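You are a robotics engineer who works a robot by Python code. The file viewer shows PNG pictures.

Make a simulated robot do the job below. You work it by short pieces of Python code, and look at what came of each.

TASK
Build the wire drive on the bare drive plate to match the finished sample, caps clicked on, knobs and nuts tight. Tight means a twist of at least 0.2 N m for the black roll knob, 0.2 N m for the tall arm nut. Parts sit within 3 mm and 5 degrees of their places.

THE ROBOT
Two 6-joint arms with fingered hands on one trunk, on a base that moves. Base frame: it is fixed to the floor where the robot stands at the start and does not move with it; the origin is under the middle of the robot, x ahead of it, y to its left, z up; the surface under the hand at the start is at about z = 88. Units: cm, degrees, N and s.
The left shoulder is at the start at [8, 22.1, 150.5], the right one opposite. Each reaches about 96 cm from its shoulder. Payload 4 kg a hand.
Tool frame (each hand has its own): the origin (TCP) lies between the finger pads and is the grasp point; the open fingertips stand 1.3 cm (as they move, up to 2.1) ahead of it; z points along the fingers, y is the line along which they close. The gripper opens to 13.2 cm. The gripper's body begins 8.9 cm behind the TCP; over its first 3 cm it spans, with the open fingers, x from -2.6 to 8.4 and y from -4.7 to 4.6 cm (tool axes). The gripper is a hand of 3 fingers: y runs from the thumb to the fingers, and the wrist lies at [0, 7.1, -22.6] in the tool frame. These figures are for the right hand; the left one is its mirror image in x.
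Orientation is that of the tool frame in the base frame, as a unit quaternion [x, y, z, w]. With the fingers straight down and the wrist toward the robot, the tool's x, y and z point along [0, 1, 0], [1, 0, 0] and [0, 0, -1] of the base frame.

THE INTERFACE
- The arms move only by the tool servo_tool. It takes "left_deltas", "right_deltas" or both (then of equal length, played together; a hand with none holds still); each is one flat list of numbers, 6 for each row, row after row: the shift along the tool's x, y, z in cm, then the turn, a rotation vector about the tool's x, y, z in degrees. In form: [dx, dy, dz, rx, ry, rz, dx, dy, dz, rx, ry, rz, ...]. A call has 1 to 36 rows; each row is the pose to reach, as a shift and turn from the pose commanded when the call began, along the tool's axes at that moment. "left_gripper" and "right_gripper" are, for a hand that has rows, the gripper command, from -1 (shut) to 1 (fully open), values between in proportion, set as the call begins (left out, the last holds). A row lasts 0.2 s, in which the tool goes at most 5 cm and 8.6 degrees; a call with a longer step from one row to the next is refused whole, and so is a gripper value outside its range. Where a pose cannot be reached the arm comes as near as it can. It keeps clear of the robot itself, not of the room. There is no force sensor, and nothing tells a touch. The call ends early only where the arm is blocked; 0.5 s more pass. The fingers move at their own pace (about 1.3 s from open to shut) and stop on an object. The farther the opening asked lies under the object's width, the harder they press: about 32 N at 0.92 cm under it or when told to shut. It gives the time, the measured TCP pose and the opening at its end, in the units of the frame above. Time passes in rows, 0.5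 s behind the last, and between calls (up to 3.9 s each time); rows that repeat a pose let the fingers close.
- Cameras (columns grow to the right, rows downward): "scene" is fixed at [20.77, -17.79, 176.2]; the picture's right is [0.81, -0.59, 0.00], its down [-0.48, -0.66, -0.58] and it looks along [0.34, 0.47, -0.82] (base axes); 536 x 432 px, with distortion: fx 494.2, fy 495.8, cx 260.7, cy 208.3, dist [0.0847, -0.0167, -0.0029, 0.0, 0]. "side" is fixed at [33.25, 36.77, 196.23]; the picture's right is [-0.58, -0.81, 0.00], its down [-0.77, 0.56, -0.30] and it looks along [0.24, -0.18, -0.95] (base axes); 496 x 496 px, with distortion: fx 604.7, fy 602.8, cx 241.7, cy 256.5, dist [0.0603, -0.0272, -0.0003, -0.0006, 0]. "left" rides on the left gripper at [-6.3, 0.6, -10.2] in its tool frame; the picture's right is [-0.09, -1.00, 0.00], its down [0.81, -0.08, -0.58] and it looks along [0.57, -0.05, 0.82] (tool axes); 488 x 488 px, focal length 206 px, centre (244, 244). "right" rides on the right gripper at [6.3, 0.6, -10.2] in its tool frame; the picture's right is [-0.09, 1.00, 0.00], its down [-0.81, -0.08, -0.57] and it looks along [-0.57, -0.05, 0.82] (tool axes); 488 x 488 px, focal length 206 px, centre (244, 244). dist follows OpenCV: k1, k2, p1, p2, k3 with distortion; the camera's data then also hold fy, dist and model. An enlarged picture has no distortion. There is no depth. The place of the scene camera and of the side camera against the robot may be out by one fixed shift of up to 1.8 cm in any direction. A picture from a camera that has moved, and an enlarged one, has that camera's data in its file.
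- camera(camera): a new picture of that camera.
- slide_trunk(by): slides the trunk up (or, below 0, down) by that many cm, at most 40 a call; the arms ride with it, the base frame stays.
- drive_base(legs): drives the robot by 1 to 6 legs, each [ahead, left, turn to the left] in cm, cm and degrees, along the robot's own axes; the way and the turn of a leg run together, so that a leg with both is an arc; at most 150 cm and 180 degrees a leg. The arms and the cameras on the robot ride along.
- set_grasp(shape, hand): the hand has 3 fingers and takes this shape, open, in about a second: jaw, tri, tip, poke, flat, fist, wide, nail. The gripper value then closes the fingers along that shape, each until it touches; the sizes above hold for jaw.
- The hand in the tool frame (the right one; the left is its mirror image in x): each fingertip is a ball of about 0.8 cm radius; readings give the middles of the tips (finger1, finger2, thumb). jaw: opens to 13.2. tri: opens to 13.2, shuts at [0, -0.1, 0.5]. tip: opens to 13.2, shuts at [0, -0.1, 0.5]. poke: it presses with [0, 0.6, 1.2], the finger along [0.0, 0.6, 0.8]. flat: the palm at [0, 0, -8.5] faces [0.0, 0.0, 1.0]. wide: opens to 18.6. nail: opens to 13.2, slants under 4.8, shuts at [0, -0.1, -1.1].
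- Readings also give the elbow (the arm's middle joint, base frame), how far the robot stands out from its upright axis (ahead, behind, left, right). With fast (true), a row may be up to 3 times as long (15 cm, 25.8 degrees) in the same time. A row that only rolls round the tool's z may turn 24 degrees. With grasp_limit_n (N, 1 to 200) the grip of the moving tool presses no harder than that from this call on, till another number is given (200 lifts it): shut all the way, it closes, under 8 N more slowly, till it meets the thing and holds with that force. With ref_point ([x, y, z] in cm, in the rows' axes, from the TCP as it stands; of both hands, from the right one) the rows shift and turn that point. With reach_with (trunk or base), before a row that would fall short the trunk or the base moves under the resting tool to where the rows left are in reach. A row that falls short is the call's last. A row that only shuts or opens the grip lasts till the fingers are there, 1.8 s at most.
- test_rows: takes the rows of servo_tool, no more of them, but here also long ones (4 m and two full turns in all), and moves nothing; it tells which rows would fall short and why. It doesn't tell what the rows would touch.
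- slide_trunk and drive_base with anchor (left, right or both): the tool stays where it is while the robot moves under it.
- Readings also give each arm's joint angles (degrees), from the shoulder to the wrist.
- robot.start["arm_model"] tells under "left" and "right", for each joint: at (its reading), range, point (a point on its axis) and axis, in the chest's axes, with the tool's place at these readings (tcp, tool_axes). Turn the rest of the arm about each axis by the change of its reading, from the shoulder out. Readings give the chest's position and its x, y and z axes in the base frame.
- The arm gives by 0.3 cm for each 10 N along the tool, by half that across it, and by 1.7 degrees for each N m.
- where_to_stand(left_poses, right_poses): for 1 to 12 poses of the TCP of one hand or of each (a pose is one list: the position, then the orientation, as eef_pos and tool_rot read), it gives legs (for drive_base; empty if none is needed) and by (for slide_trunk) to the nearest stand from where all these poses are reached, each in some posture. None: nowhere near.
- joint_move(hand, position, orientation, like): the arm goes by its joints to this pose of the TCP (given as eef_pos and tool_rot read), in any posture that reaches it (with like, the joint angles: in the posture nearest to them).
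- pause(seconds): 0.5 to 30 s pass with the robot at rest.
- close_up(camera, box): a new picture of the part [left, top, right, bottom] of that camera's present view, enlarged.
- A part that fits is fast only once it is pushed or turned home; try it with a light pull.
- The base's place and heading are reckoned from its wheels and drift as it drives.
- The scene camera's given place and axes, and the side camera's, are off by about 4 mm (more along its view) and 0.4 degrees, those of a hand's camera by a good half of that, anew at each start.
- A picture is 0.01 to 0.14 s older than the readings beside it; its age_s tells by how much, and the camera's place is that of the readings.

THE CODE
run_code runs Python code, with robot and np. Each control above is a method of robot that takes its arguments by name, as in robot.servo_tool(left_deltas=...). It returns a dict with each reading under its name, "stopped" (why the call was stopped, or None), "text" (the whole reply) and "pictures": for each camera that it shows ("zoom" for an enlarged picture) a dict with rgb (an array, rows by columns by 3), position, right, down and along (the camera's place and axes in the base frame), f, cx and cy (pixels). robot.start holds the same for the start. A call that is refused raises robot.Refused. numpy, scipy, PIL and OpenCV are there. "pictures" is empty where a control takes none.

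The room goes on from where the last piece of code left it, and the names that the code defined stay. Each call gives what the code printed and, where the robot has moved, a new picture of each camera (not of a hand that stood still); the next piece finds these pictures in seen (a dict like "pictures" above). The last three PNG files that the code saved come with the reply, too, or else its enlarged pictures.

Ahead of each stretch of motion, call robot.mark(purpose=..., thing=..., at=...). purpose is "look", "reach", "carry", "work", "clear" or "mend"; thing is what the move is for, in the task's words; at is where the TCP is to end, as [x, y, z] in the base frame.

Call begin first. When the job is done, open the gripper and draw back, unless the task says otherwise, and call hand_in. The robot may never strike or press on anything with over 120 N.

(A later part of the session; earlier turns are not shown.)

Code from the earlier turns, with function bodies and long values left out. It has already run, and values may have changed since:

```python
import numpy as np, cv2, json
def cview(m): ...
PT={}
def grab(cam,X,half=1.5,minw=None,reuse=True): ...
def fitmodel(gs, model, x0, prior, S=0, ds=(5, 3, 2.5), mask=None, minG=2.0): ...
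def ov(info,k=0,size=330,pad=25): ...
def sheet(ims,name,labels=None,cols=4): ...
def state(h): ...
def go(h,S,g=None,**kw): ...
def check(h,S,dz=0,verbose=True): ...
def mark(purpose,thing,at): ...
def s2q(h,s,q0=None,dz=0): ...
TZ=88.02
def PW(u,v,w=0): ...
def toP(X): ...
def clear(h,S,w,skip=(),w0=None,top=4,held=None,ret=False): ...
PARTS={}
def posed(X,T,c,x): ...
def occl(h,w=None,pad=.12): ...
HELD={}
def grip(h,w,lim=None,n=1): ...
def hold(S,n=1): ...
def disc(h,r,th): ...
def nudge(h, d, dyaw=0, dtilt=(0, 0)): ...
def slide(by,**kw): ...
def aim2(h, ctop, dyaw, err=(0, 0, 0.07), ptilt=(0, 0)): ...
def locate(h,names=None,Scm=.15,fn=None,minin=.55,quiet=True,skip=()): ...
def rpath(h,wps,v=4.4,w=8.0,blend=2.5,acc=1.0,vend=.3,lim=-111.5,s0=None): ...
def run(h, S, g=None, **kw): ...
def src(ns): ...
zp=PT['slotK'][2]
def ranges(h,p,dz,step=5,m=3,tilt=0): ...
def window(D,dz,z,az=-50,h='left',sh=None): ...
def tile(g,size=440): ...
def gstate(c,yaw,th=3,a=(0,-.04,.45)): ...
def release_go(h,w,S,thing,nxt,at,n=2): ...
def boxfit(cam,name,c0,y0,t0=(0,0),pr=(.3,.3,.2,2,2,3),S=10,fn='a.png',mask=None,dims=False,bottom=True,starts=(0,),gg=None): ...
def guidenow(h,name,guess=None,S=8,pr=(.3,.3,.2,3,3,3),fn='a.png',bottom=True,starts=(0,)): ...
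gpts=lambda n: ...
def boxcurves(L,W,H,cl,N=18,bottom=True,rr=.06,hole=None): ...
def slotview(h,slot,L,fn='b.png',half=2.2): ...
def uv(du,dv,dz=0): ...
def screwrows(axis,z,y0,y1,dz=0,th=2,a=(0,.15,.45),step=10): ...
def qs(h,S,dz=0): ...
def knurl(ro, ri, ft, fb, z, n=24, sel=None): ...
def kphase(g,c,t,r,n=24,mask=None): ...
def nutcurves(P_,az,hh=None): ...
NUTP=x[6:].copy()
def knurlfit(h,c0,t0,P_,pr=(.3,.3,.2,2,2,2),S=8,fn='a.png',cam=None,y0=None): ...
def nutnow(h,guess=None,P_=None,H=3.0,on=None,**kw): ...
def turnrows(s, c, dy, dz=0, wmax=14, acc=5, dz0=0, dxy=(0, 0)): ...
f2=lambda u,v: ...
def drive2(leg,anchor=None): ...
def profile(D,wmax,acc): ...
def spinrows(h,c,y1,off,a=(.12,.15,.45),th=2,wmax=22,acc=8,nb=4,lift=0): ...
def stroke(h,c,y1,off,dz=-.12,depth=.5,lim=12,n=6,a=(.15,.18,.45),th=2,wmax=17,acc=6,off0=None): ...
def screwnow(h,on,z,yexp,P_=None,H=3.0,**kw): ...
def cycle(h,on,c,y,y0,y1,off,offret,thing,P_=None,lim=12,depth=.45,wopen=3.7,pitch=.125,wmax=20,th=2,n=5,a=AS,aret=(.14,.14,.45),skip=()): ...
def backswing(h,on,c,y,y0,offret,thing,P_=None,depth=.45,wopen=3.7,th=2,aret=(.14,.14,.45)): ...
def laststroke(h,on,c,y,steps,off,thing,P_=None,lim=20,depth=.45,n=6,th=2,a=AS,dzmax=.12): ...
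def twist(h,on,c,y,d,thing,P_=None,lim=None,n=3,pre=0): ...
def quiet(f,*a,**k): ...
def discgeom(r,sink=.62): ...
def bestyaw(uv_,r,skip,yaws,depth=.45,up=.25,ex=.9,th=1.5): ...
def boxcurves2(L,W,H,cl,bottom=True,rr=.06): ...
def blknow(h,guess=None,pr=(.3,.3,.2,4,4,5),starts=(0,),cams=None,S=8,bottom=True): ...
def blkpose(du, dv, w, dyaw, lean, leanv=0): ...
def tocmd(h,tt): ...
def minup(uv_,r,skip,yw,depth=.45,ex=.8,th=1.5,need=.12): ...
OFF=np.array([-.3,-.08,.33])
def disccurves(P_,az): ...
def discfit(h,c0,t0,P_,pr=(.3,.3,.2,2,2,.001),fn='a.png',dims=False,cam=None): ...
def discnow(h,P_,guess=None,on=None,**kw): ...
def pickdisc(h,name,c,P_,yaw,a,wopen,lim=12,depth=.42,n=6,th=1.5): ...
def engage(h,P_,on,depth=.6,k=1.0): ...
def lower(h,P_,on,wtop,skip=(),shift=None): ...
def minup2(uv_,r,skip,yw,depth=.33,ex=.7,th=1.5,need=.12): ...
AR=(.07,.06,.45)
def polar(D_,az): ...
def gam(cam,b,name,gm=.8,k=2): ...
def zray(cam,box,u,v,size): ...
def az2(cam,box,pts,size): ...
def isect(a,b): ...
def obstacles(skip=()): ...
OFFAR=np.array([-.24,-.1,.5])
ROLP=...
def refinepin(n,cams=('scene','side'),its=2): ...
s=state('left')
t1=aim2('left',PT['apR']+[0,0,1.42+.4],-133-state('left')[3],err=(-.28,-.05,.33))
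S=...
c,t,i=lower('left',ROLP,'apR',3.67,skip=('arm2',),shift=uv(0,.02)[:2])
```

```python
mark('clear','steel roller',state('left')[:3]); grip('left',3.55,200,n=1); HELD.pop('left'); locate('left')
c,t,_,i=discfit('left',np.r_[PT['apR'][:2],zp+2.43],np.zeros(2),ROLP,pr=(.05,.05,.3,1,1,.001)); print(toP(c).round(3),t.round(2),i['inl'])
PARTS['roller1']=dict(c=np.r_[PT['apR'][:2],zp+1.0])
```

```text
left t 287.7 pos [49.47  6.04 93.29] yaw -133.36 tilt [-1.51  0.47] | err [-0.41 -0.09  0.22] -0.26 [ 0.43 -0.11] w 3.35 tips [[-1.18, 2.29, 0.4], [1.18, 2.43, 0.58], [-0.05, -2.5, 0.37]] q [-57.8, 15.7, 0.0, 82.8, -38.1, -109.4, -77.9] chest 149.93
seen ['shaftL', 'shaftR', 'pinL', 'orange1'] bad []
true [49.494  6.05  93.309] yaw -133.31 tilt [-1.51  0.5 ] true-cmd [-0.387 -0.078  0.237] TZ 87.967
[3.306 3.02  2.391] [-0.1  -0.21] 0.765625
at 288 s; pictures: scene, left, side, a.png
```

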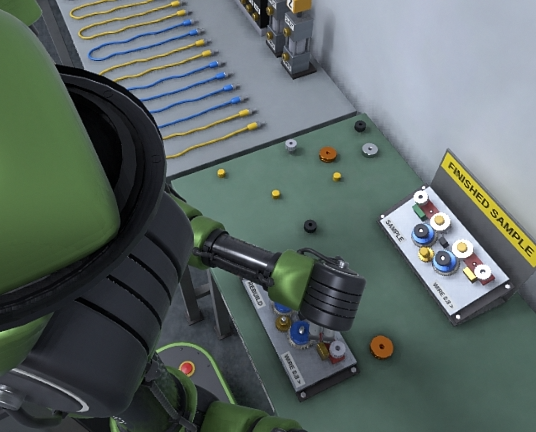

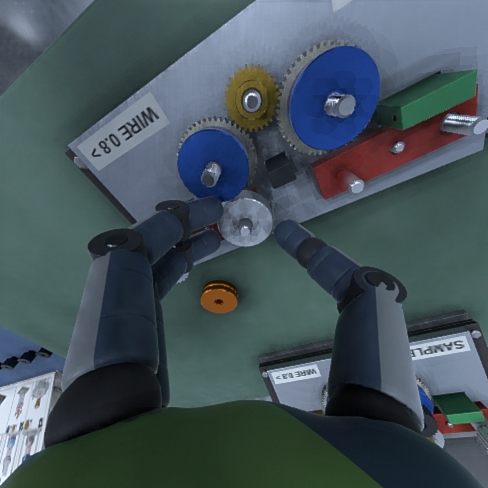

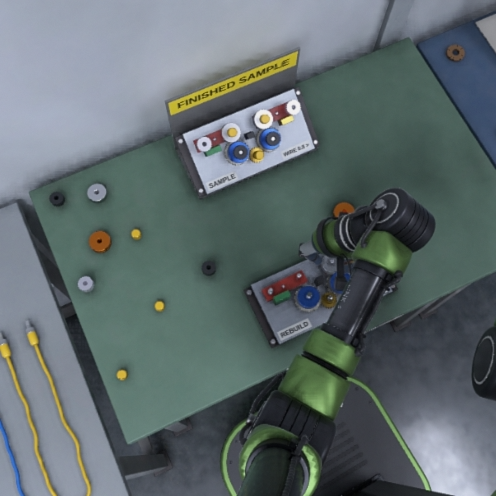

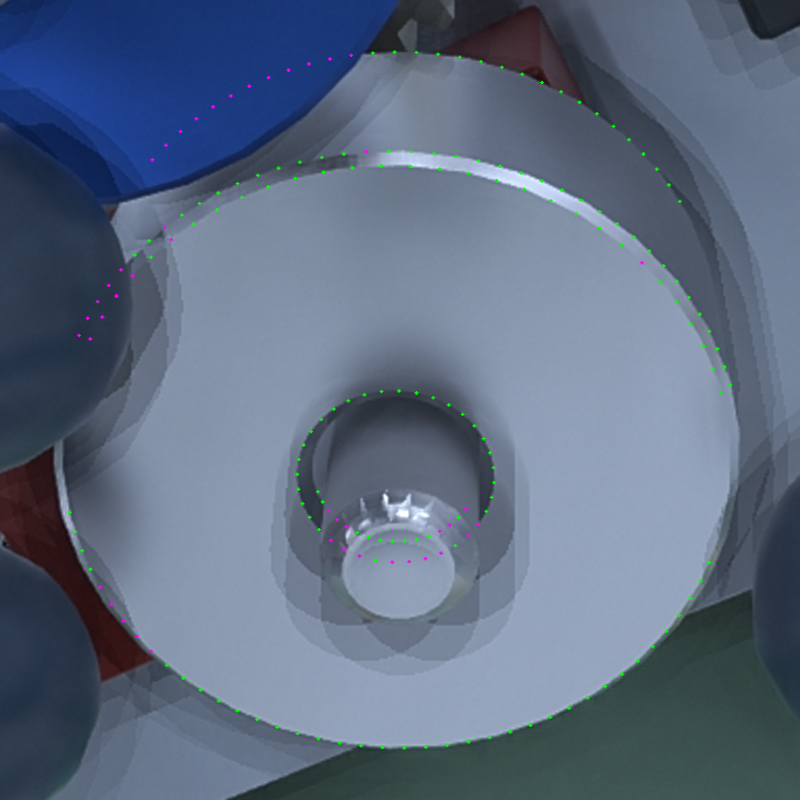

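```python
cD=PT['roller2'].copy()
for yw in(-165,-158,-150,-143):
    tg=gstate(cD-[0,0,.42],yw,1.5,AR); print(yw,s2q('left',tg-np.r_[OFFAR,0,0,0])[0].round(),clear('left',[tg,tg+[0,0,2.4,0,0,0]],4.9,skip=('table','roller2'),ret=True)[:3])
YD=-152; tg=gstate(cD-[0,0,.42],YD,1.5,AR); hv=tg+[0,0,2.4,0,0,0]-np.r_[OFFAR,0,0,0]; s=state('left')
S=rpath('left',[np.r_[s[:2],zp+5.7,s[3]-4,s[4:]],np.r_[66,21,zp+5.2,-146,(s[4:]+hv[4:])/2],np.r_[hv[:2]-[1,.3],hv[2]+.7,hv[3:]],hv],acc=.8,blend=1.3,lim=-113); print(S.round(1)); check('left',S); r=clear('left',S+np.r_[OFF,0,0,0],3.4,top=9)
```

```text
-165 [  -6.   40.    0.   36.  -25.  -44. -138.] [(1.39, 'wall', (0, 34)), (3.47, 'knob2', (0, 40)), (3.74, 'orange2', (0, 24))]
-158 [  -7.   41.    0.   33.  -30.  -46. -128.] [(1.76, 'wall', (0, 34)), (2.93, 'knob2', (0, 39)), (4.13, 'orange2', (0, 25))]
-150 [  -8.   44.    0.   28.  -35.  -49. -117.] [(2.27, 'wall', (0, 34)), (2.33, 'knob2', (0, 39)), (4.61, 'orange2', (0, 26))]
-143 [  -8.   48.    0.   21.  -40.  -50. -107.] [(1.83, 'knob2', (0, 39)), (2.78, 'wall', (0, 34)), (5.05, 'orange2', (0, 27))]
[[  49.9    6.1   93.6 -134.1   -1.9    0.6]
 [  50.     6.3   94.9 -136.5   -1.9    0.6]
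 [  51.5    7.6   95.2 -138.    -1.9    0.6]
 [  53.6    9.6   95.1 -139.2   -1.8    0.7]
 [  56.3   12.1   95.1 -140.7   -1.7    0.7]
 [  59.5   15.    95.  -142.4   -1.6    0.8]
 [  62.6   17.9   94.9 -144.1   -1.5    0.9]
 [  65.6   20.6   94.8 -145.7   -1.3    0.9]
 [  68.7   22.5   94.4 -146.8   -1.2    1. ]
 [  71.7   24.2   94.  -147.6   -1.2    1.1]
 [  74.4   25.8   93.6 -148.4   -1.1    1.1]
 [  76.9   27.2   93.3 -149.1   -1.     1.1]
 [  79.1   28.4   93.  -149.8   -0.9    1.2]
 [  81.1   29.6   92.8 -150.3   -0.9    1.2]
 [  82.8   30.5   92.5 -150.8   -0.8    1.3]
 [  84.3   31.4   92.4 -151.3   -0.8    1.3]
 [  85.5   32.1   92.2 -151.6   -0.7    1.3]
 [  86.5   32.6   92.1 -151.9   -0.7    1.3]
 [  87.2   32.9   91.8 -152.    -0.7    1.3]
 [  87.7   33.    91.5 -152.    -0.7    1.3]
 [  87.9   33.1   91.3 -152.    -0.7    1.3]]
rows 21 ikerr 0.01 margin 6.4 qmin [ -57.   11.    0.   40.  -39. -109. -126.] qmax [ -7.  40.   0.  91. -30. -54. -79.] qend [  -7.   40.    0.   40.  -31.  -54. -125.]
clear [(0.74, 'shaftR', (0, 29)), (0.77, 'blue1', (0, 29)), (0.8, 'nut1', (0, 12)), (0.91, 'roller1', (0, 44)), (1.11, 'roller2', (20, 44)), (1.23, 'brass', (0, 14)), (1.47, 'arm2', (0, 14)), (1.88, 'pinR', (0, 14)), (2.15, 'gear2', (0, 29))]
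at 288 s; pictures: none, as the robot has not moved
```

```python
mark('reach','steel roller',tg[:3]); run('left',hold(S)); locate('left')
c,t,_,i=discfit('left',np.r_[PT['roller2'][:2],TZ+1.42],np.zeros(2),ROLP,pr=(.2,.2,.002,.01,.01,.001)); print(c,i['inl'])
```

```text
left t 292.5 pos [87.73 32.99 91.87] yaw -152.04 tilt [-0.2   1.19] | err [-0.13 -0.11  0.55] -0.04 [ 0.51 -0.14] w 3.48 tips [[-1.26, 2.52, 0.53], [1.28, 2.58, 0.6], [-0.05, -2.5, 0.37]] q [-8.0, 37.8, 0.0, 45.3, -31.1, -56.8, -126.0] chest 149.91
seen ['knob2', 'roller2', 'orange2', 'cap1'] bad []
true [87.721 33.013 91.917] yaw -152.06 tilt [-0.19  1.2 ] true-cmd [-0.139 -0.082  0.596] TZ 87.967
[87.58761904 32.90205056 89.38720959] 0.9322916666666666
at 292 s; pictures: scene, left, side, a.png
```

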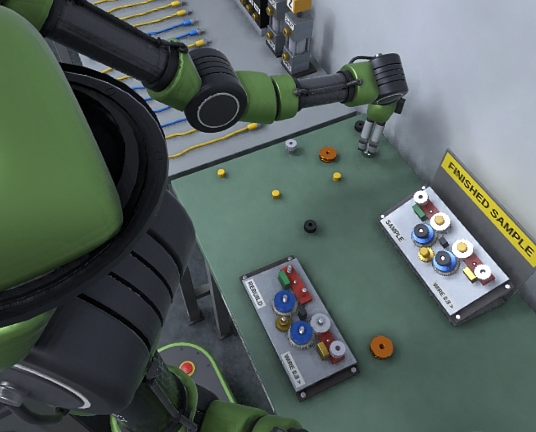

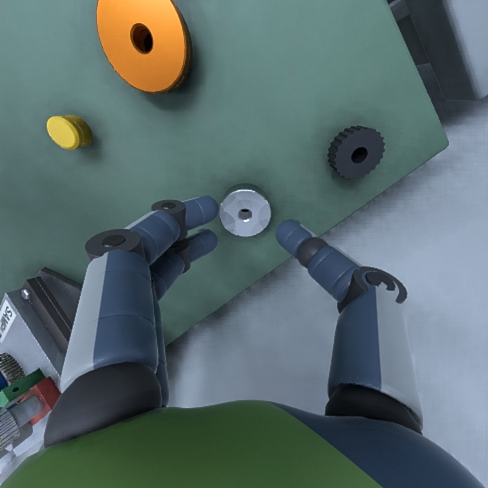

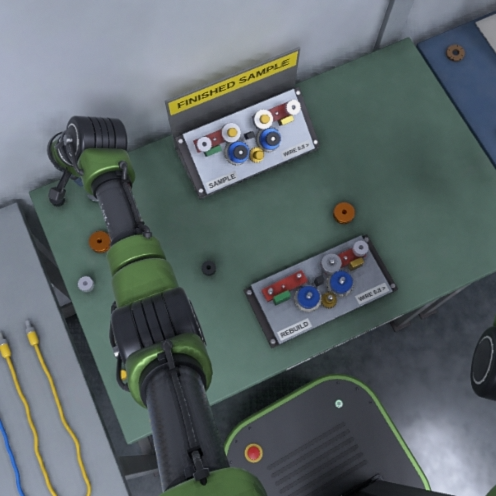

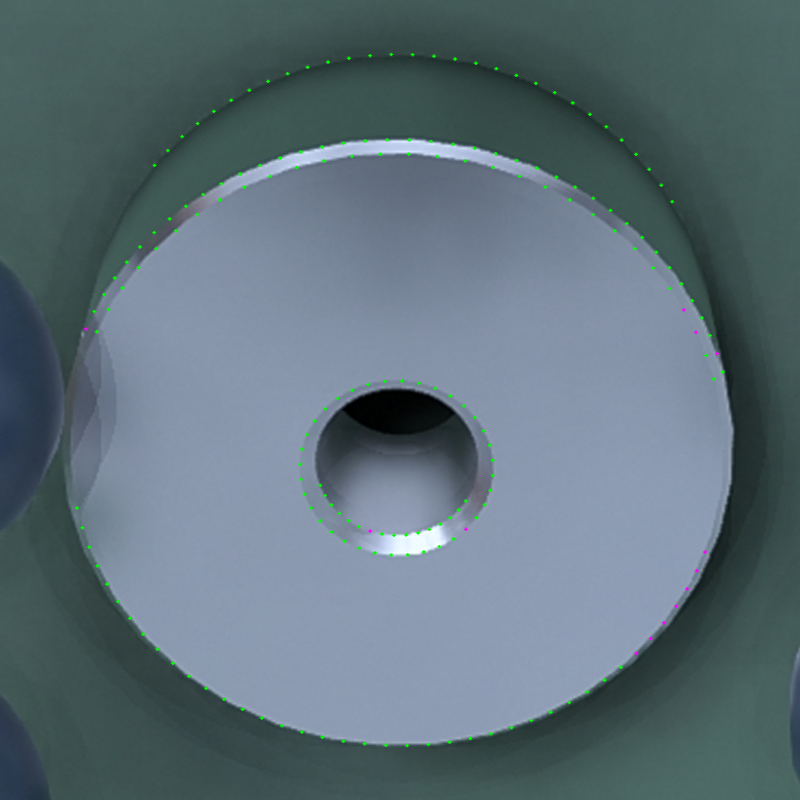

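```python
cR2=c.copy()
cKn=PT['knob2'].copy(); g=grab('left',cKn-[0,0,.7],2.2,reuse=False)
for n_ in(22,24,26): print(n_,kphase(g,cKn,(0,0),1.3,n_,occl('left')))
ph=kphase(g,cKn,(0,0),1.3,24,occl('left'))[0]; cl=cview(g)['position']-cKn; az=np.arctan2(cl[1],cl[0])-np.radians(ph)
x,info=fitmodel([g],lambda x:posed(*nutcurves(x[6:],az),cKn,x[:6]),np.r_[0,0,0,0,0,ph,NUTP],[.1,.1,.002,.01,.01,2,.05,.05,.05,.05,.1,.02],0,(8,5,3,2,2),mask=occl('left'),minG=1.0)
print(x.round(3),info['inl'],cKn[2]-TZ); sheet([ov(info,0,800)],'b.png'); KNOBP=x[6:].copy()
c,t,i=pickdisc('left','roller2',cR2,ROLP,YD,AR,4.9,depth=.43,lim=13)
```

```text
22 (np.float64(-4.503776340154299), np.float64(3.0586903053100674))
24 (np.float64(-0.2699516233936065), np.float64(10.025245347156575))
26 (np.float64(4.576567518001751), np.float64(1.8380331941802655))
[-0.004 -0.001 -0.    -0.     0.    -0.416  1.339  1.26   0.276  0.367  1.291  0.434] 0.9218106995884774 2.010979874495135
clear [(0.08, 'table', (4, 44)), (0.71, 'roller2', (2, 44)), (2.13, 'wall', (0, 34)), (2.47, 'knob2', (4, 39))]
left t 294.0 pos [87.67 32.96 89.37] yaw -151.89 tilt [-0.    1.07] | err [-0.08 -0.12  0.56] 0.11 [ 0.7  -0.26] w 4.88 tips [[-1.18, 3.2, 0.53], [1.21, 3.2, 0.5], [-0.02, -3.34, 0.45]] q [-8.1, 39.5, 0.0, 38.0, -33.3, -52.1, -122.2] chest 149.91
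left t 296.6 pos [87.56 33.06 89.43] yaw -152.04 tilt [-0.35  1.15] | err [-0.19 -0.02  0.62] -0.04 [ 0.35 -0.18] w 2.9 tips [[-1.19, 2.01, 0.54], [1.13, 2.12, 0.58], [-0.07, -2.3, 0.35]] q [-8.0, 39.4, 0.0, 38.2, -32.9, -52.0, -122.5] chest 149.91
seen ['knob2', 'orange2', 'cap1'] bad []
true [87.57  33.    89.463] yaw -152.07 tilt [-0.36  1.14] true-cmd [-0.188 -0.077  0.657] TZ 87.967
top [87.581 32.912 89.384] w -0.174 tilt [ 0.16 -0.34] inl 0.89 in tool [0.084 0.03  0.079] 
tips r,z over bottom [(2.37, -0.4), (2.35, -0.45), (2.33, -0.33)]
at 297 s; pictures: scene, left, side, b.png, a.png
```

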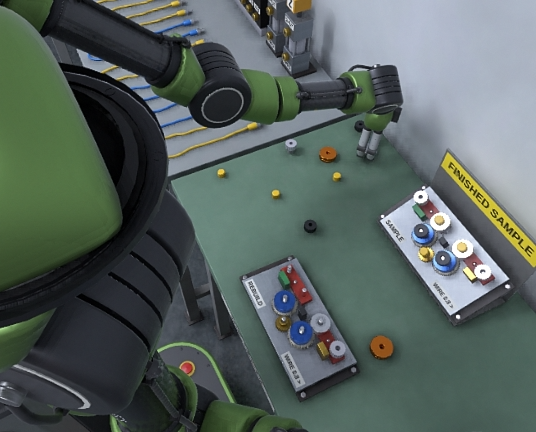

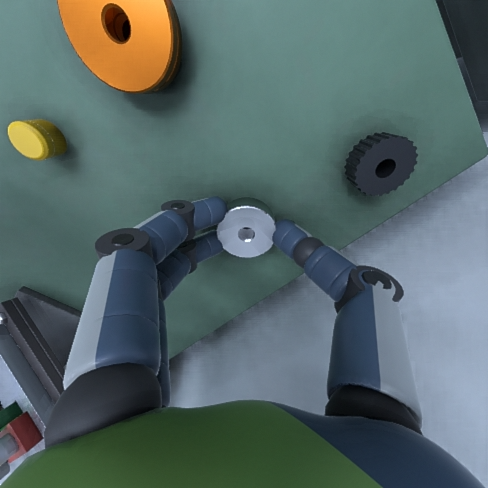

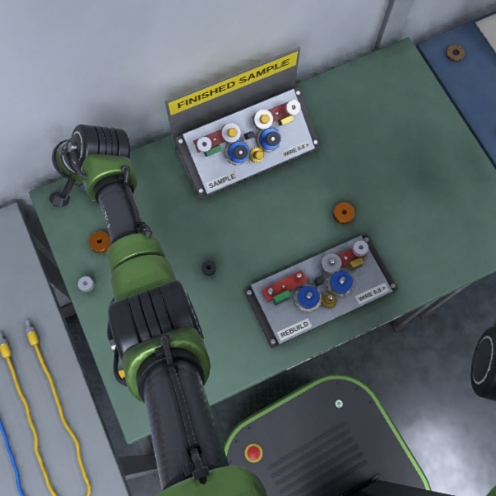

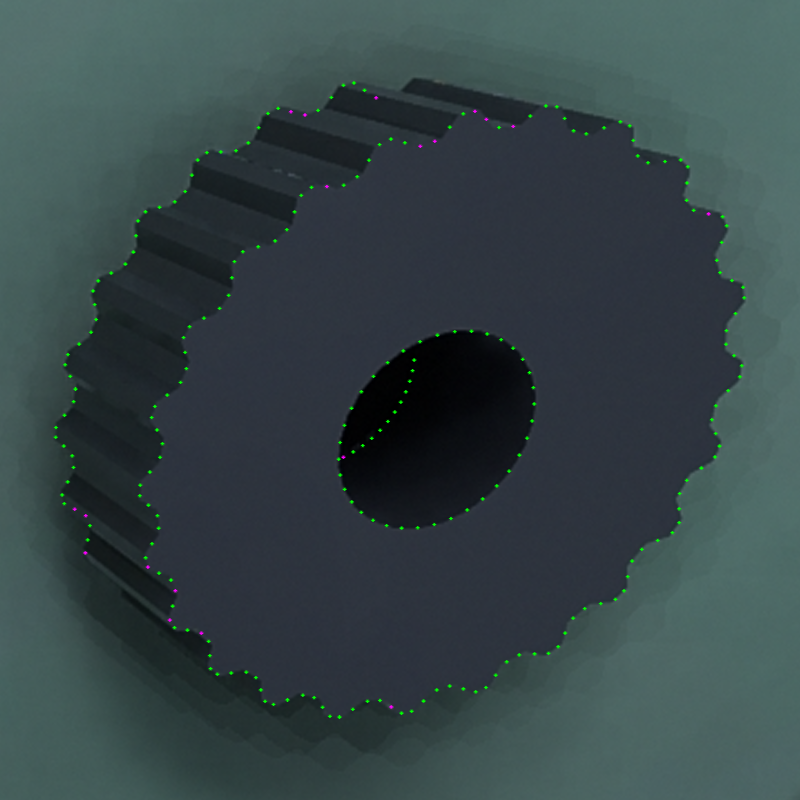

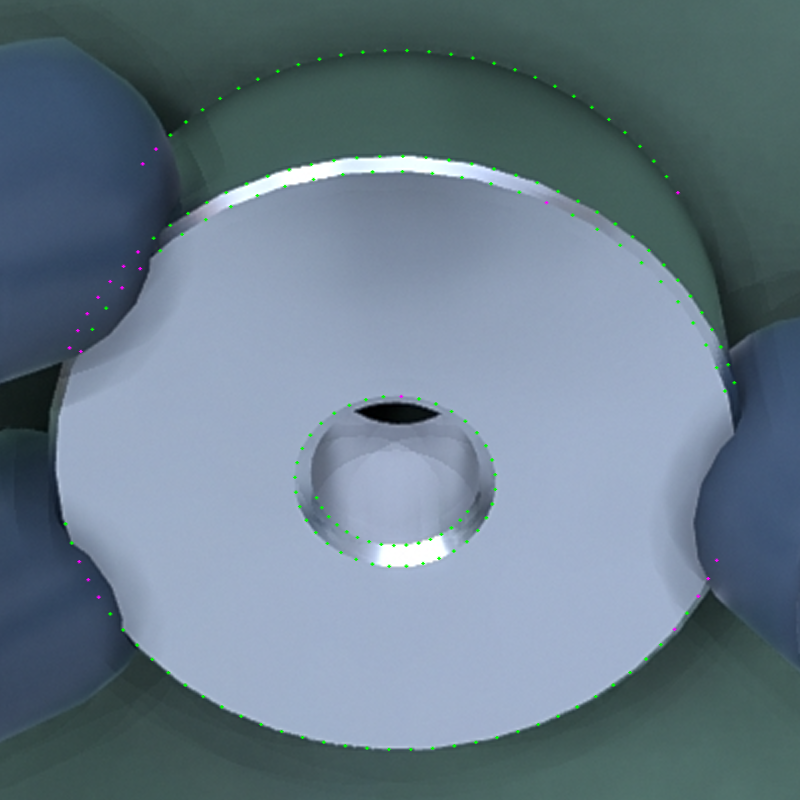

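```python
s=state('left'); t1=aim2('left',PT['apL']+[0,0,1.42+.42],-136-s[3],err=(-.33,-.12,.27)); print(t1.round(2))
S=rpath('left',[np.r_[s[:2]+[-.6,0],s[2]+3.2,s[3:]],np.r_[72,25,s[2]+5,-148,s[4:]],np.r_[57,15.5,t1[2]+.4,s[3:]*.2+t1[3:]*.8],np.r_[t1[:2],t1[2]+.25,t1[3:]],t1],acc=.7,v=3.8,blend=2,lim=-113.3)
check('left',S); r=clear('left',S+np.r_[OFF,0,0,0],2.85,held=disc('left',1.8,1.42),top=8,ret=True); print(r[:8]); print(np.abs(S[:,4:]).max())
assert min(a[0] for a in r if a[1]!='table')>.35
mark('carry','steel roller',np.r_[t1[:2],zp+3.7]); run('left',hold(S)); locate('left'); c,t,i=discnow('left',ROLP,on='apL')
if i['inl']>.7 and np.linalg.norm((c-PT['apL'])[:2])<.35 and np.abs(t).max()<2.5: c,t,i=engage('left',ROLP,'apL',depth=.55)
```

```text
[  51.24   12.48   94.58 -136.07   -0.91    1.28]
rows 21 ikerr 0.01 margin 6.8 qmin [ -52.    8.    0.   33.  -40. -108. -126.] qmax [ -8.  42.   0.  95. -30. -50. -88.] qend [ -52.    8.    0.   94.  -39. -108.  -88.]
[(0.11, 'table', (0, 64)), (0.56, 'arm1', (20, 69)), (1.04, 'shaftL', (20, 29)), (1.59, 'blue2', (20, 59)), (2.05, 'blk', (20, 14)), (2.23, 'green', (20, 62)), (2.58, 'wall', (0, 34)), (2.64, 'roller1', (20, 14))]
1.3263194536443312
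left t 301.2 pos [50.94 12.64 94.87] yaw -136.35 tilt [-0.77  1.07] | err [-0.3   0.16  0.29] -0.28 [ 0.14 -0.21] w 2.89 tips [[-1.19, 2.01, 0.54], [1.13, 2.12, 0.58], [-0.07, -2.3, 0.35]] q [-52.6, 8.0, 0.0, 95.7, -40.1, -109.0, -88.5] chest 149.88
seen ['shaftL', 'shaftP', 'studL', 'pinL', 'knob1', 'orange1'] bad []
true [50.863 12.487 95.013] yaw -136.36 tilt [-0.71  1.01] true-cmd [-0.373  0.009  0.434] TZ 87.968
top [50.893 12.383 94.915] w 5.358 tilt [1.01 0.16] inl 0.85 in tool [0.097 0.048 0.098] bottom-apL [-0.052  0.129  0.567]
tips r,z over bottom [(2.35, -0.4), (2.33, -0.4), (2.34, -0.33)]
left t 302.6 pos [50.99 12.23 93.63] yaw -136.45 tilt [-1.38  1.09] | err [-0.3  -0.13  0.17] -0.37 [ 0.38 -0.06] w 2.89 tips [[-1.19, 2.01, 0.54], [1.13, 2.12, 0.58], [-0.07, -2.3, 0.35]] q [-52.5, 7.8, 0.0, 94.0, -39.3, -107.1, -87.0] chest 149.89
seen ['shaftL', 'shaftP', 'studL', 'pinL', 'knob1', 'orange1'] bad []
true [50.942 12.299 93.757] yaw -136.38 tilt [-1.33  1.01] true-cmd [-0.348 -0.061  0.297] TZ 87.968
top [50.97  12.196 93.664] w 4.106 tilt [0.77 0.4 ] inl 0.85 in tool [0.093 0.049 0.095] bottom-apL [ 0.019 -0.064 -0.684]
tips r,z over bottom [(2.35, -0.4), (2.33, -0.4), (2.34, -0.33)]
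at 303 s; pictures: scene, left, side, a.png
```

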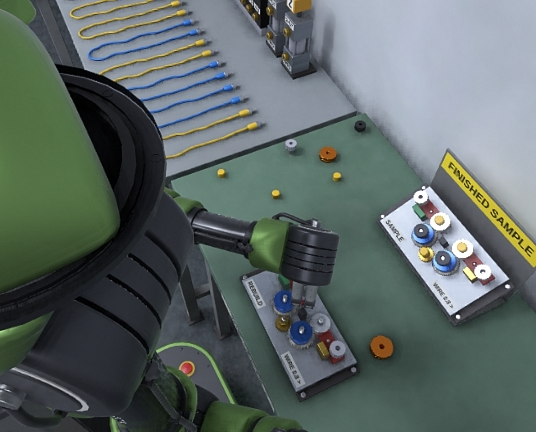

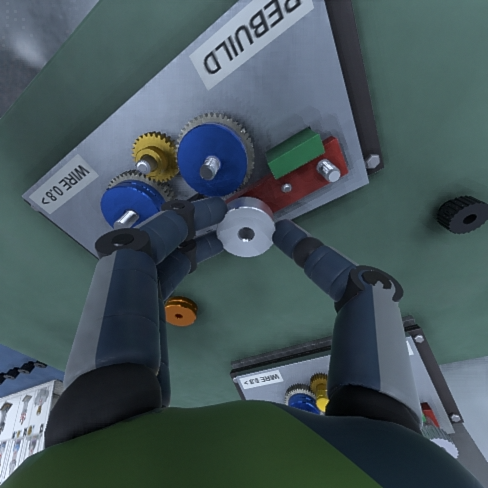

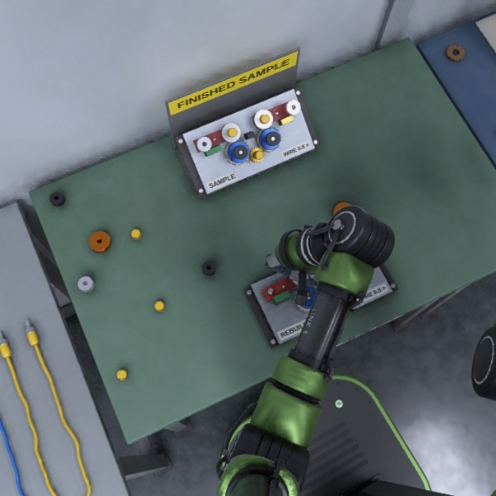

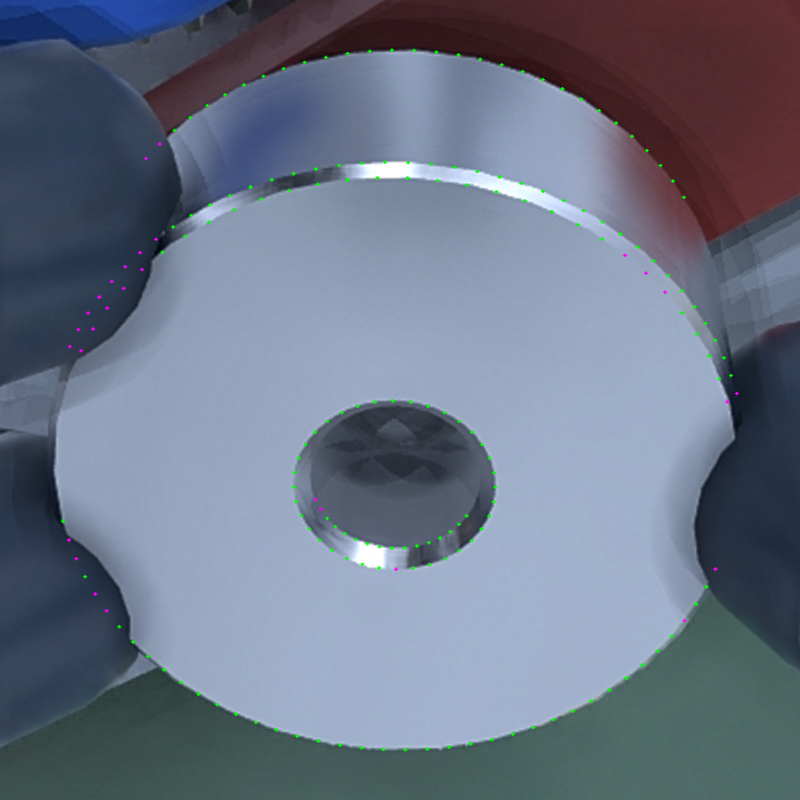

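```python
print(toP(c))
c,t,i=lower('left',ROLP,'apL',3.70,skip=('arm1',),shift=uv(-.04,-.17)[:2]); print(toP(c))
```

```text
[-3.21720144  3.25452433  4.10596837]
clear [(0.16, 'blue2', (2, 29)), (0.66, 'blk', (2, 14)), (0.73, 'shaftL', (0, 28)), (1.55, 'gear1', (2, 29)), (1.58, 'pinL', (2, 44))]
left t 303.7 pos [50.96 12.47 93.26] yaw -136.34 tilt [-1.38  1.09] | err [-0.17  0.03  0.2 ] -0.27 [ 0.38 -0.06] w 2.89 tips [[-1.19, 2.01, 0.54], [1.13, 2.12, 0.58], [-0.07, -2.3, 0.35]] q [-52.4, 7.5, 0.0, 93.8, -39.2, -106.6, -86.6] chest 149.89
seen ['shaftL', 'shaftP', 'studL', 'pinL', 'knob1', 'orange1'] bad []
true [50.864 12.442 93.382] yaw -136.36 tilt [-1.36  1.02] true-cmd [-0.266  0.013  0.325] TZ 87.968
top [50.893 12.334 93.284] w 3.727 tilt [0.36 0.06] inl 0.88 in tool [0.098 0.051 0.099] bottom-apL [-0.05   0.064 -1.064]
tips r,z over bottom [(2.35, -0.39), (2.33, -0.4), (2.35, -0.33)]
[-3.33793521  3.15300281  3.72662559]
at 304 s; pictures: scene, left, side, a.png
```

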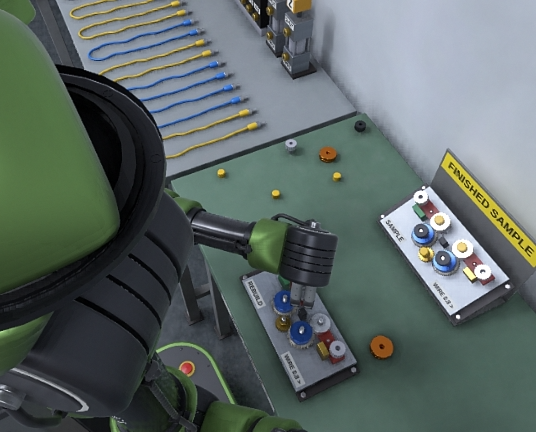

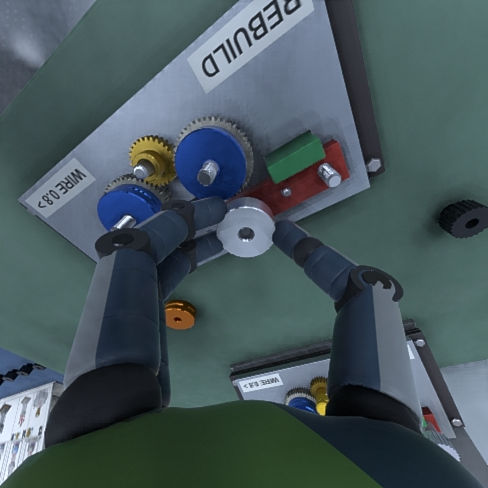

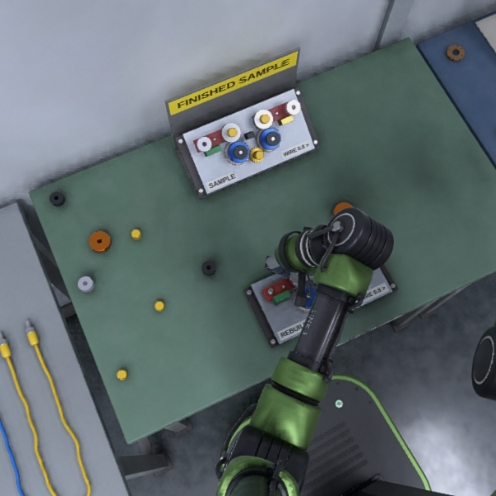

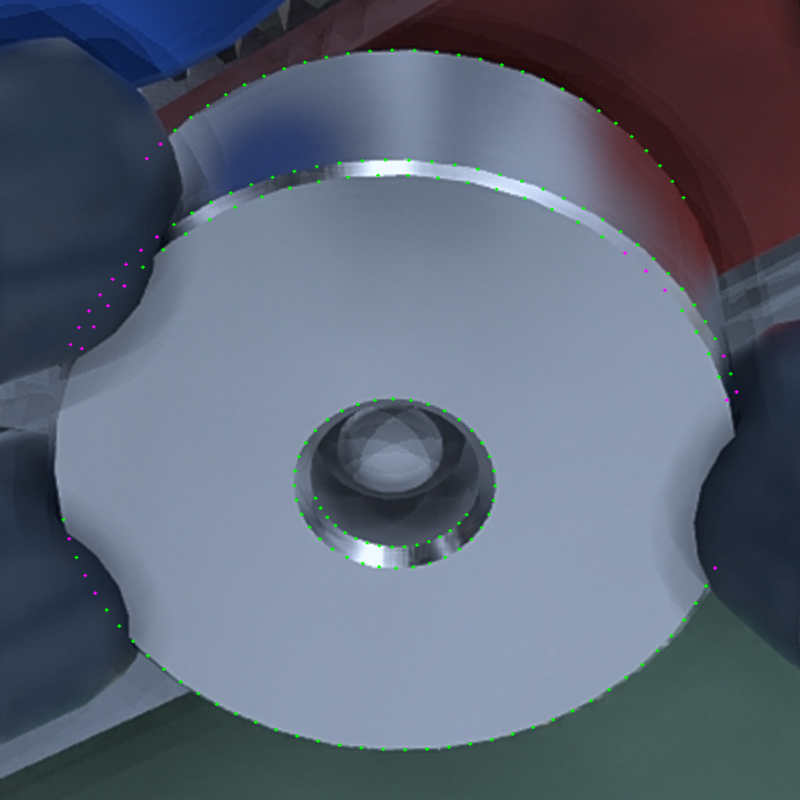

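```python
t1=nudge('left',uv(.01,-.11,-.02)); go('left',np.array([t1,t1]))
mark('clear','steel roller',state('left')[:3]); grip('left',3.6,200,n=1); HELD.pop('left'); locate('left')
c,t,_,i=discfit('left',PW(-3.33,3.06,2.42),np.zeros(2),ROLP,pr=(.1,.1,.3,1,1,.001)); print(toP(c).round(3),t.round(2),i['inl'])
PT['apL']=np.r_[c[:2],zp+3.375]; PARTS['roller2']=dict(c=np.r_[c[:2],zp+1.0])
```

```text
left t 304.1 pos [50.86 12.52 93.44] yaw -136.34 tilt [-1.38  1.08] | err [-0.16  0.08  0.4 ] -0.27 [ 0.38 -0.06] w 2.89 tips [[-1.19, 2.01, 0.54], [1.13, 2.12, 0.58], [-0.07, -2.3, 0.35]] q [-52.5, 7.4, 0.0, 93.9, -39.2, -106.7, -86.6] chest 149.88
left t 305.5 pos [50.86 12.48 93.39] yaw -136.34 tilt [-1.38  1.08] | err [-0.16  0.04  0.35] -0.27 [ 0.38 -0.06] w 3.48 tips [[-1.2, 2.38, 0.34], [1.2, 2.34, 0.49], [0.01, -2.45, 0.33]] q [-52.5, 7.5, 0.0, 93.7, -39.2, -106.6, -86.5] chest 149.89
seen ['shaftL', 'shaftP', 'studL', 'pinL', 'knob1', 'orange1'] bad []
true [50.828 12.419 93.344] yaw -136.36 tilt [-1.37  1.03] true-cmd [-0.193 -0.02   0.31 ] TZ 87.968
[-3.319  3.149  2.414] [-0.12 -0.15] 0.7916666666666666
at 306 s; pictures: scene, left, side, a.png
```

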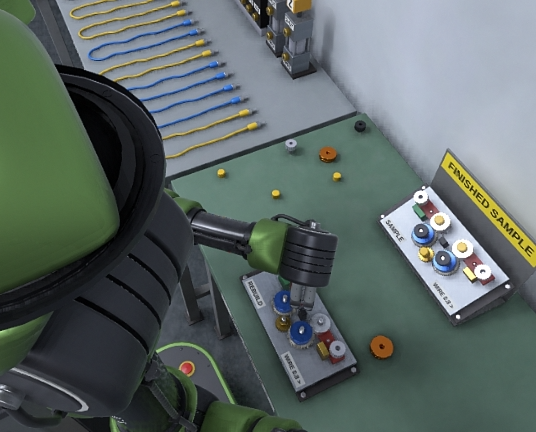

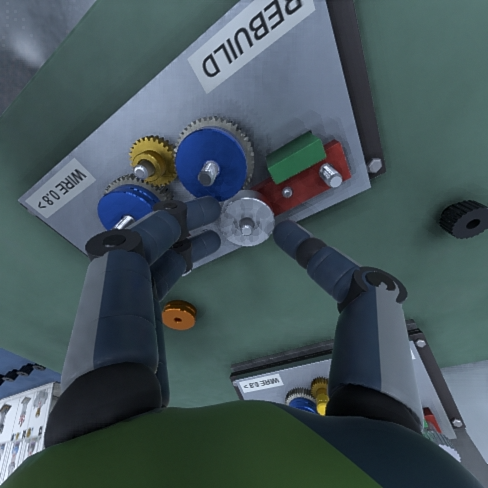

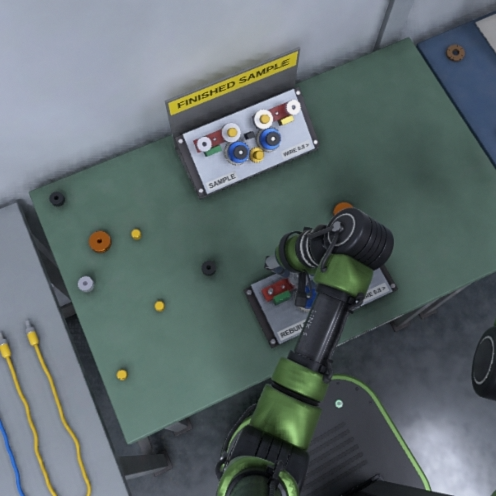

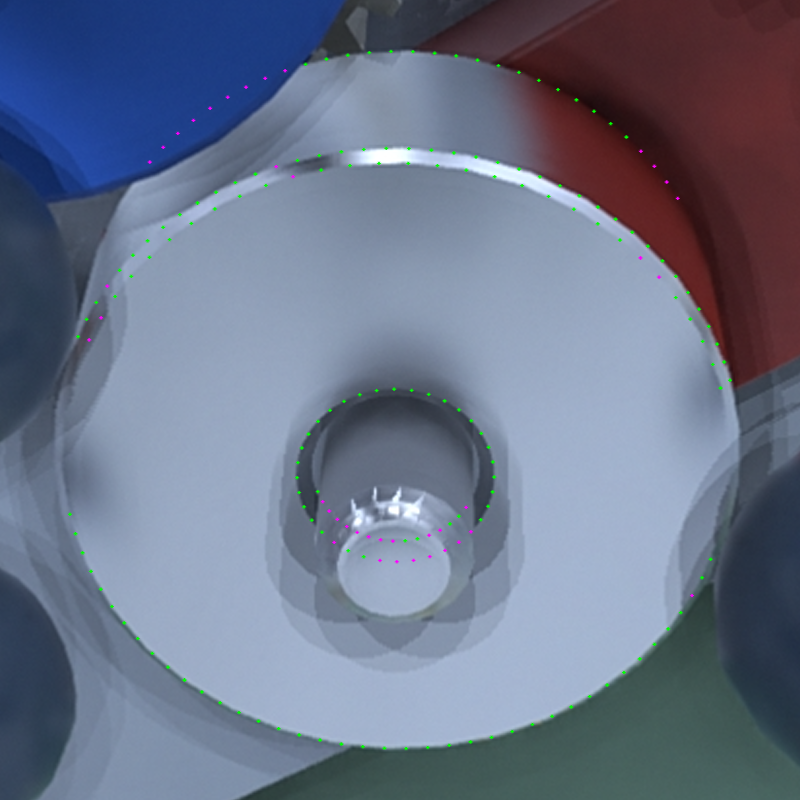

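```python
cKn=PT['knob2'].copy()
for dz in(0,-2,-4):
  for yw in(-165,-155,-145,-135):
    tg=gstate(cKn-[0,0,.45],yw,1.5,(.15,.18,.45)); q,e=s2q('left',tg-np.r_[OFFAR,0,0,0],None,dz); print(dz,yw,q[[3,5,6]].round(),round(e,2),clear('left',[tg,tg+[0,0,2.4,0,0,0]],3.7,skip=('table','knob2'),ret=True)[:2])
PS=dict(PARTS)
try:
    for lab,other in(('alone',None),('other seated',4.4)):
        if other: PARTS['knob1']=dict(c=np.r_[PT['shaftL'][:2],zp+other-2])
        for wt in(4.9,4.4):
          for dep in(.45,.3):
            S_=screwrows(PT['shaftR'],zp+wt-dep,110,-235,th=2,a=(.14,.14,.45),step=5)
            print(lab,wt,dep,[clear('left',S_,w_,skip=('shaftR',),ret=True)[:3] for w_ in(1.75,3.3)])
finally: PARTS.clear(); PARTS.update(PS)
```

```text
0 -165 [  13.  -31. -141.] 0.02 [(-0.32, 'wall', (0, 34)), (5.7, 'orange2', (0, 24))]
0 -155 [  13.  -36. -125.] 0.37 [(0.23, 'wall', (0, 34)), (5.54, 'orange2', (0, 24))]
0 -145 [  13.  -42. -113.] 0.84 [(0.93, 'wall', (0, 34)), (5.55, 'orange2', (0, 24))]
0 -135 [  13.  -47. -102.] 1.42 [(1.75, 'wall', (0, 34)), (5.73, 'orange2', (0, 24))]
-2 -165 [  31.  -41. -148.] 0.0 [(-0.32, 'wall', (0, 34)), (5.7, 'orange2', (0, 24))]
-2 -155 [  27.  -44. -133.] 0.0 [(0.23, 'wall', (0, 34)), (5.54, 'orange2', (0, 24))]
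-2 -145 [  16.  -45. -116.] 0.01 [(0.93, 'wall', (0, 34)), (5.55, 'orange2', (0, 24))]
-2 -135 [  13.  -49. -104.] 0.56 [(1.75, 'wall', (0, 34)), (5.73, 'orange2', (0, 24))]
-4 -165 [  39.  -47. -151.] 0.0 [(-0.32, 'wall', (0, 34)), (5.7, 'orange2', (0, 24))]
-4 -155 [  36.  -49. -136.] 0.0 [(0.23, 'wall', (0, 34)), (5.54, 'orange2', (0, 24))]
-4 -145 [  31.  -53. -123.] 0.0 [(0.93, 'wall', (0, 34)), (5.55, 'orange2', (0, 24))]
-4 -135 [  23.  -55. -110.] 0.0 [(1.75, 'wall', (0, 34)), (5.73, 'orange2', (0, 24))]
alone 4.9 0.45 [[(1.02, 'arm2', (61, 43)), (1.16, 'blue1', (0, 44)), (1.17, 'roller1', (61, 44))], [(0.49, 'arm2', (61, 44)), (0.75, 'shaftP', (37, 44)), (1.14, 'roller1', (56, 44))]]
alone 4.9 0.3 [[(1.13, 'arm2', (16, 29)), (1.31, 'blue1', (0, 44)), (1.32, 'roller1', (61, 44))], [(0.62, 'arm2', (61, 44)), (0.89, 'shaftP', (37, 44)), (1.29, 'roller1', (56, 44))]]
alone 4.4 0.45 [[(0.65, 'arm2', (61, 42)), (0.66, 'blue1', (0, 44)), (0.68, 'roller1', (61, 44))], [(0.13, 'arm2', (61, 44)), (0.33, 'shaftP', (37, 44)), (0.64, 'roller1', (56, 44))]]
alone 4.4 0.3 [[(0.77, 'arm2', (61, 43)), (0.81, 'blue1', (0, 44)), (0.82, 'roller1', (61, 44))], [(0.23, 'arm2', (61, 44)), (0.45, 'shaftP', (37, 44)), (0.79, 'roller1', (56, 44))]]
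other seated 4.9 0.45 [[(1.02, 'arm2', (61, 43)), (1.16, 'blue1', (0, 44)), (1.17, 'roller1', (61, 44))], [(0.49, 'arm2', (61, 44)), (0.75, 'shaftP', (37, 44)), (1.02, 'knob1', (43, 40))]]
other seated 4.9 0.3 [[(1.13, 'arm2', (16, 29)), (1.31, 'blue1', (0, 44)), (1.32, 'roller1', (61, 44))], [(0.62, 'arm2', (61, 44)), (0.89, 'shaftP', (37, 44)), (1.13, 'knob1', (43, 40))]]
other seated 4.4 0.45 [[(0.65, 'arm2', (61, 42)), (0.66, 'blue1', (0, 44)), (0.68, 'roller1', (61, 44))], [(0.13, 'arm2', (61, 44)), (0.33, 'shaftP', (37, 44)), (0.64, 'roller1', (56, 44))]]
other seated 4.4 0.3 [[(0.77, 'arm2', (61, 43)), (0.81, 'blue1', (0, 44)), (0.82, 'roller1', (61, 44))], [(0.23, 'arm2', (61, 44)), (0.45, 'shaftP', (37, 44)), (0.79, 'knob1', (43, 39))]]
at 306 s; pictures: none, as the robot has not moved
```

```python
DZ=-6; YKn=-133; AKn=(.15,.18,.45)
tgK=gstate(cKn-[0,0,.45],YKn,1.5,AKn); hv=tgK+[0,0,2.4-DZ,0,0,0]-np.r_[-.2,-.1,.65,0,0,0]; s=state('left')
print(s2q('left',tgK-np.r_[OFFAR,0,0,0],None,DZ))
S=rpath('left',[np.r_[s[:2],zp+5.7,s[3]-3,s[4:]],np.r_[70,25,zp+7.5,-137,(s[4:]+hv[4:])/2],hv],acc=.8,blend=1.5,lim=-113); print(S.round(1)); check('left',S); r=clear('left',S+np.r_[OFF,0,0,0],3.5,top=9)
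```

```text
(array([  -1.65328705,   48.08829005,    0.        ,   31.90527455,  -35.66906896,  -61.28802277, -111.99969182]), np.float64(4.534784820620185e-06))
[[  51.    12.4   93.6 -136.9   -1.8    1.1]
 [  51.2   12.6   94.9 -138.6   -1.8    1.1]
 [  52.9   13.7   95.4 -138.9   -1.7    1.1]
 [  55.4   15.3   95.7 -138.6   -1.7    1.1]
 [  58.5   17.4   96.  -138.3   -1.6    1.1]
 [  62.2   19.8   96.3 -137.9   -1.6    1.1]
 [  65.8   22.2   96.7 -137.5   -1.5    1.1]
 [  69.2   24.5   97.  -137.1   -1.4    1.1]
 [  72.4   26.7   97.1 -136.5   -1.4    1.1]
 [  75.3   28.8   97.2 -136.    -1.3    1.1]
 [  77.9   30.7   97.3 -135.5   -1.3    1.1]
 [  80.3   32.4   97.4 -135.    -1.3    1.1]
 [  82.5   34.    97.5 -134.6   -1.2    1. ]
 [  84.4   35.4   97.5 -134.3   -1.2    1. ]
 [  86.    36.6   97.6 -133.9   -1.2    1. ]
 [  87.5   37.6   97.6 -133.7   -1.2    1. ]
 [  88.6   38.4   97.6 -133.4   -1.1    1. ]
 [  89.6   39.1   97.7 -133.3   -1.1    1. ]
 [  90.3   39.6   97.7 -133.1   -1.1    1. ]
 [  90.7   39.9   97.7 -133.    -1.1    1. ]
 [  90.9   40.1   97.7 -133.    -1.1    1. ]]
rows 21 ikerr 0.00 margin 8.7 qmin [ -51.    7.    0.   40.  -39. -106. -118.] qmax [ -2.  46.   0.  97. -33. -66. -88.] qend [  -2.   46.    0.   40.  -34.  -66. -116.]
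clear [(0.69, 'shaftL', (0, 29)), (0.77, 'blue2', (0, 29)), (0.79, 'roller2', (0, 44)), (1.03, 'blk', (0, 14)), (1.42, 'arm1', (0, 44)), (1.79, 'roller1', (0, 14)), (2.04, 'wall', (20, 34)), (2.06, 'pinL', (0, 44)), (2.15, 'gear1', (0, 29))]
at 306 s; pictures: none, as the robot has not moved
```

```python
mark('reach','black roll knob',tgK[:3]); r=run('left',S)
if r is not None and not r.get('stopped'):
    slide(DZ); locate('left')
    c,t,y,i=knurlfit('left',PT['knob2'],np.zeros(2),KNOBP,pr=(.2,.2,.002,.01,.01,2)); print(c,y,i['inl'])
```

```text
left t 310.3 pos [90.73 39.94 98.38] yaw -133.11 tilt [-0.83  0.94] | err [-0.21 -0.14  0.66] -0.11 [ 0.26 -0.09] w 3.64 tips [[-1.15, 2.62, 0.56], [1.17, 2.67, 0.42], [-0.01, -2.74, 0.41]] q [-2.1, 42.9, 0.0, 47.1, -33.6, -69.4, -117.8] chest 149.99
chest dz -5.89
right t 311.6 pos [ 37.92 -30.09  98.01] yaw 80.09 tilt [ 0.35 -0.16] | err [ 0.16  0.09 -0.49] 0.26 [ 0.36 -0.14] w 5.47 tips [[1.21, 3.57, 0.46], [-1.19, 3.4, 0.46], [-0.02, -3.75, 0.39]] q [43.9, -5.3, 0.0, 126.2, -28.7, -91.8, -139.4] chest 144.1
left t 311.6 pos [90.73 40.02 92.35] yaw -133.11 tilt [-0.83  0.94] | err [-0.19 -0.08  0.63] -0.11 [ 0.26 -0.09] w 3.64 tips [[-1.15, 2.62, 0.56], [1.17, 2.67, 0.42], [-0.01, -2.74, 0.41]] q [-2.1, 43.2, 0.0, 46.1, -33.8, -68.8, -117.3] chest 144.1
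seen ['knob2', 'orange2'] bad []
true [90.763 39.998 92.335] yaw -133.17 tilt [-0.86  0.88] true-cmd [-0.159 -0.096  0.615] TZ 87.970
[90.70012394 39.74287221 89.98261981] -0.39789158147812975 0.8760330578512396
at 312 s; pictures: scene, right, left, side, a.png
```

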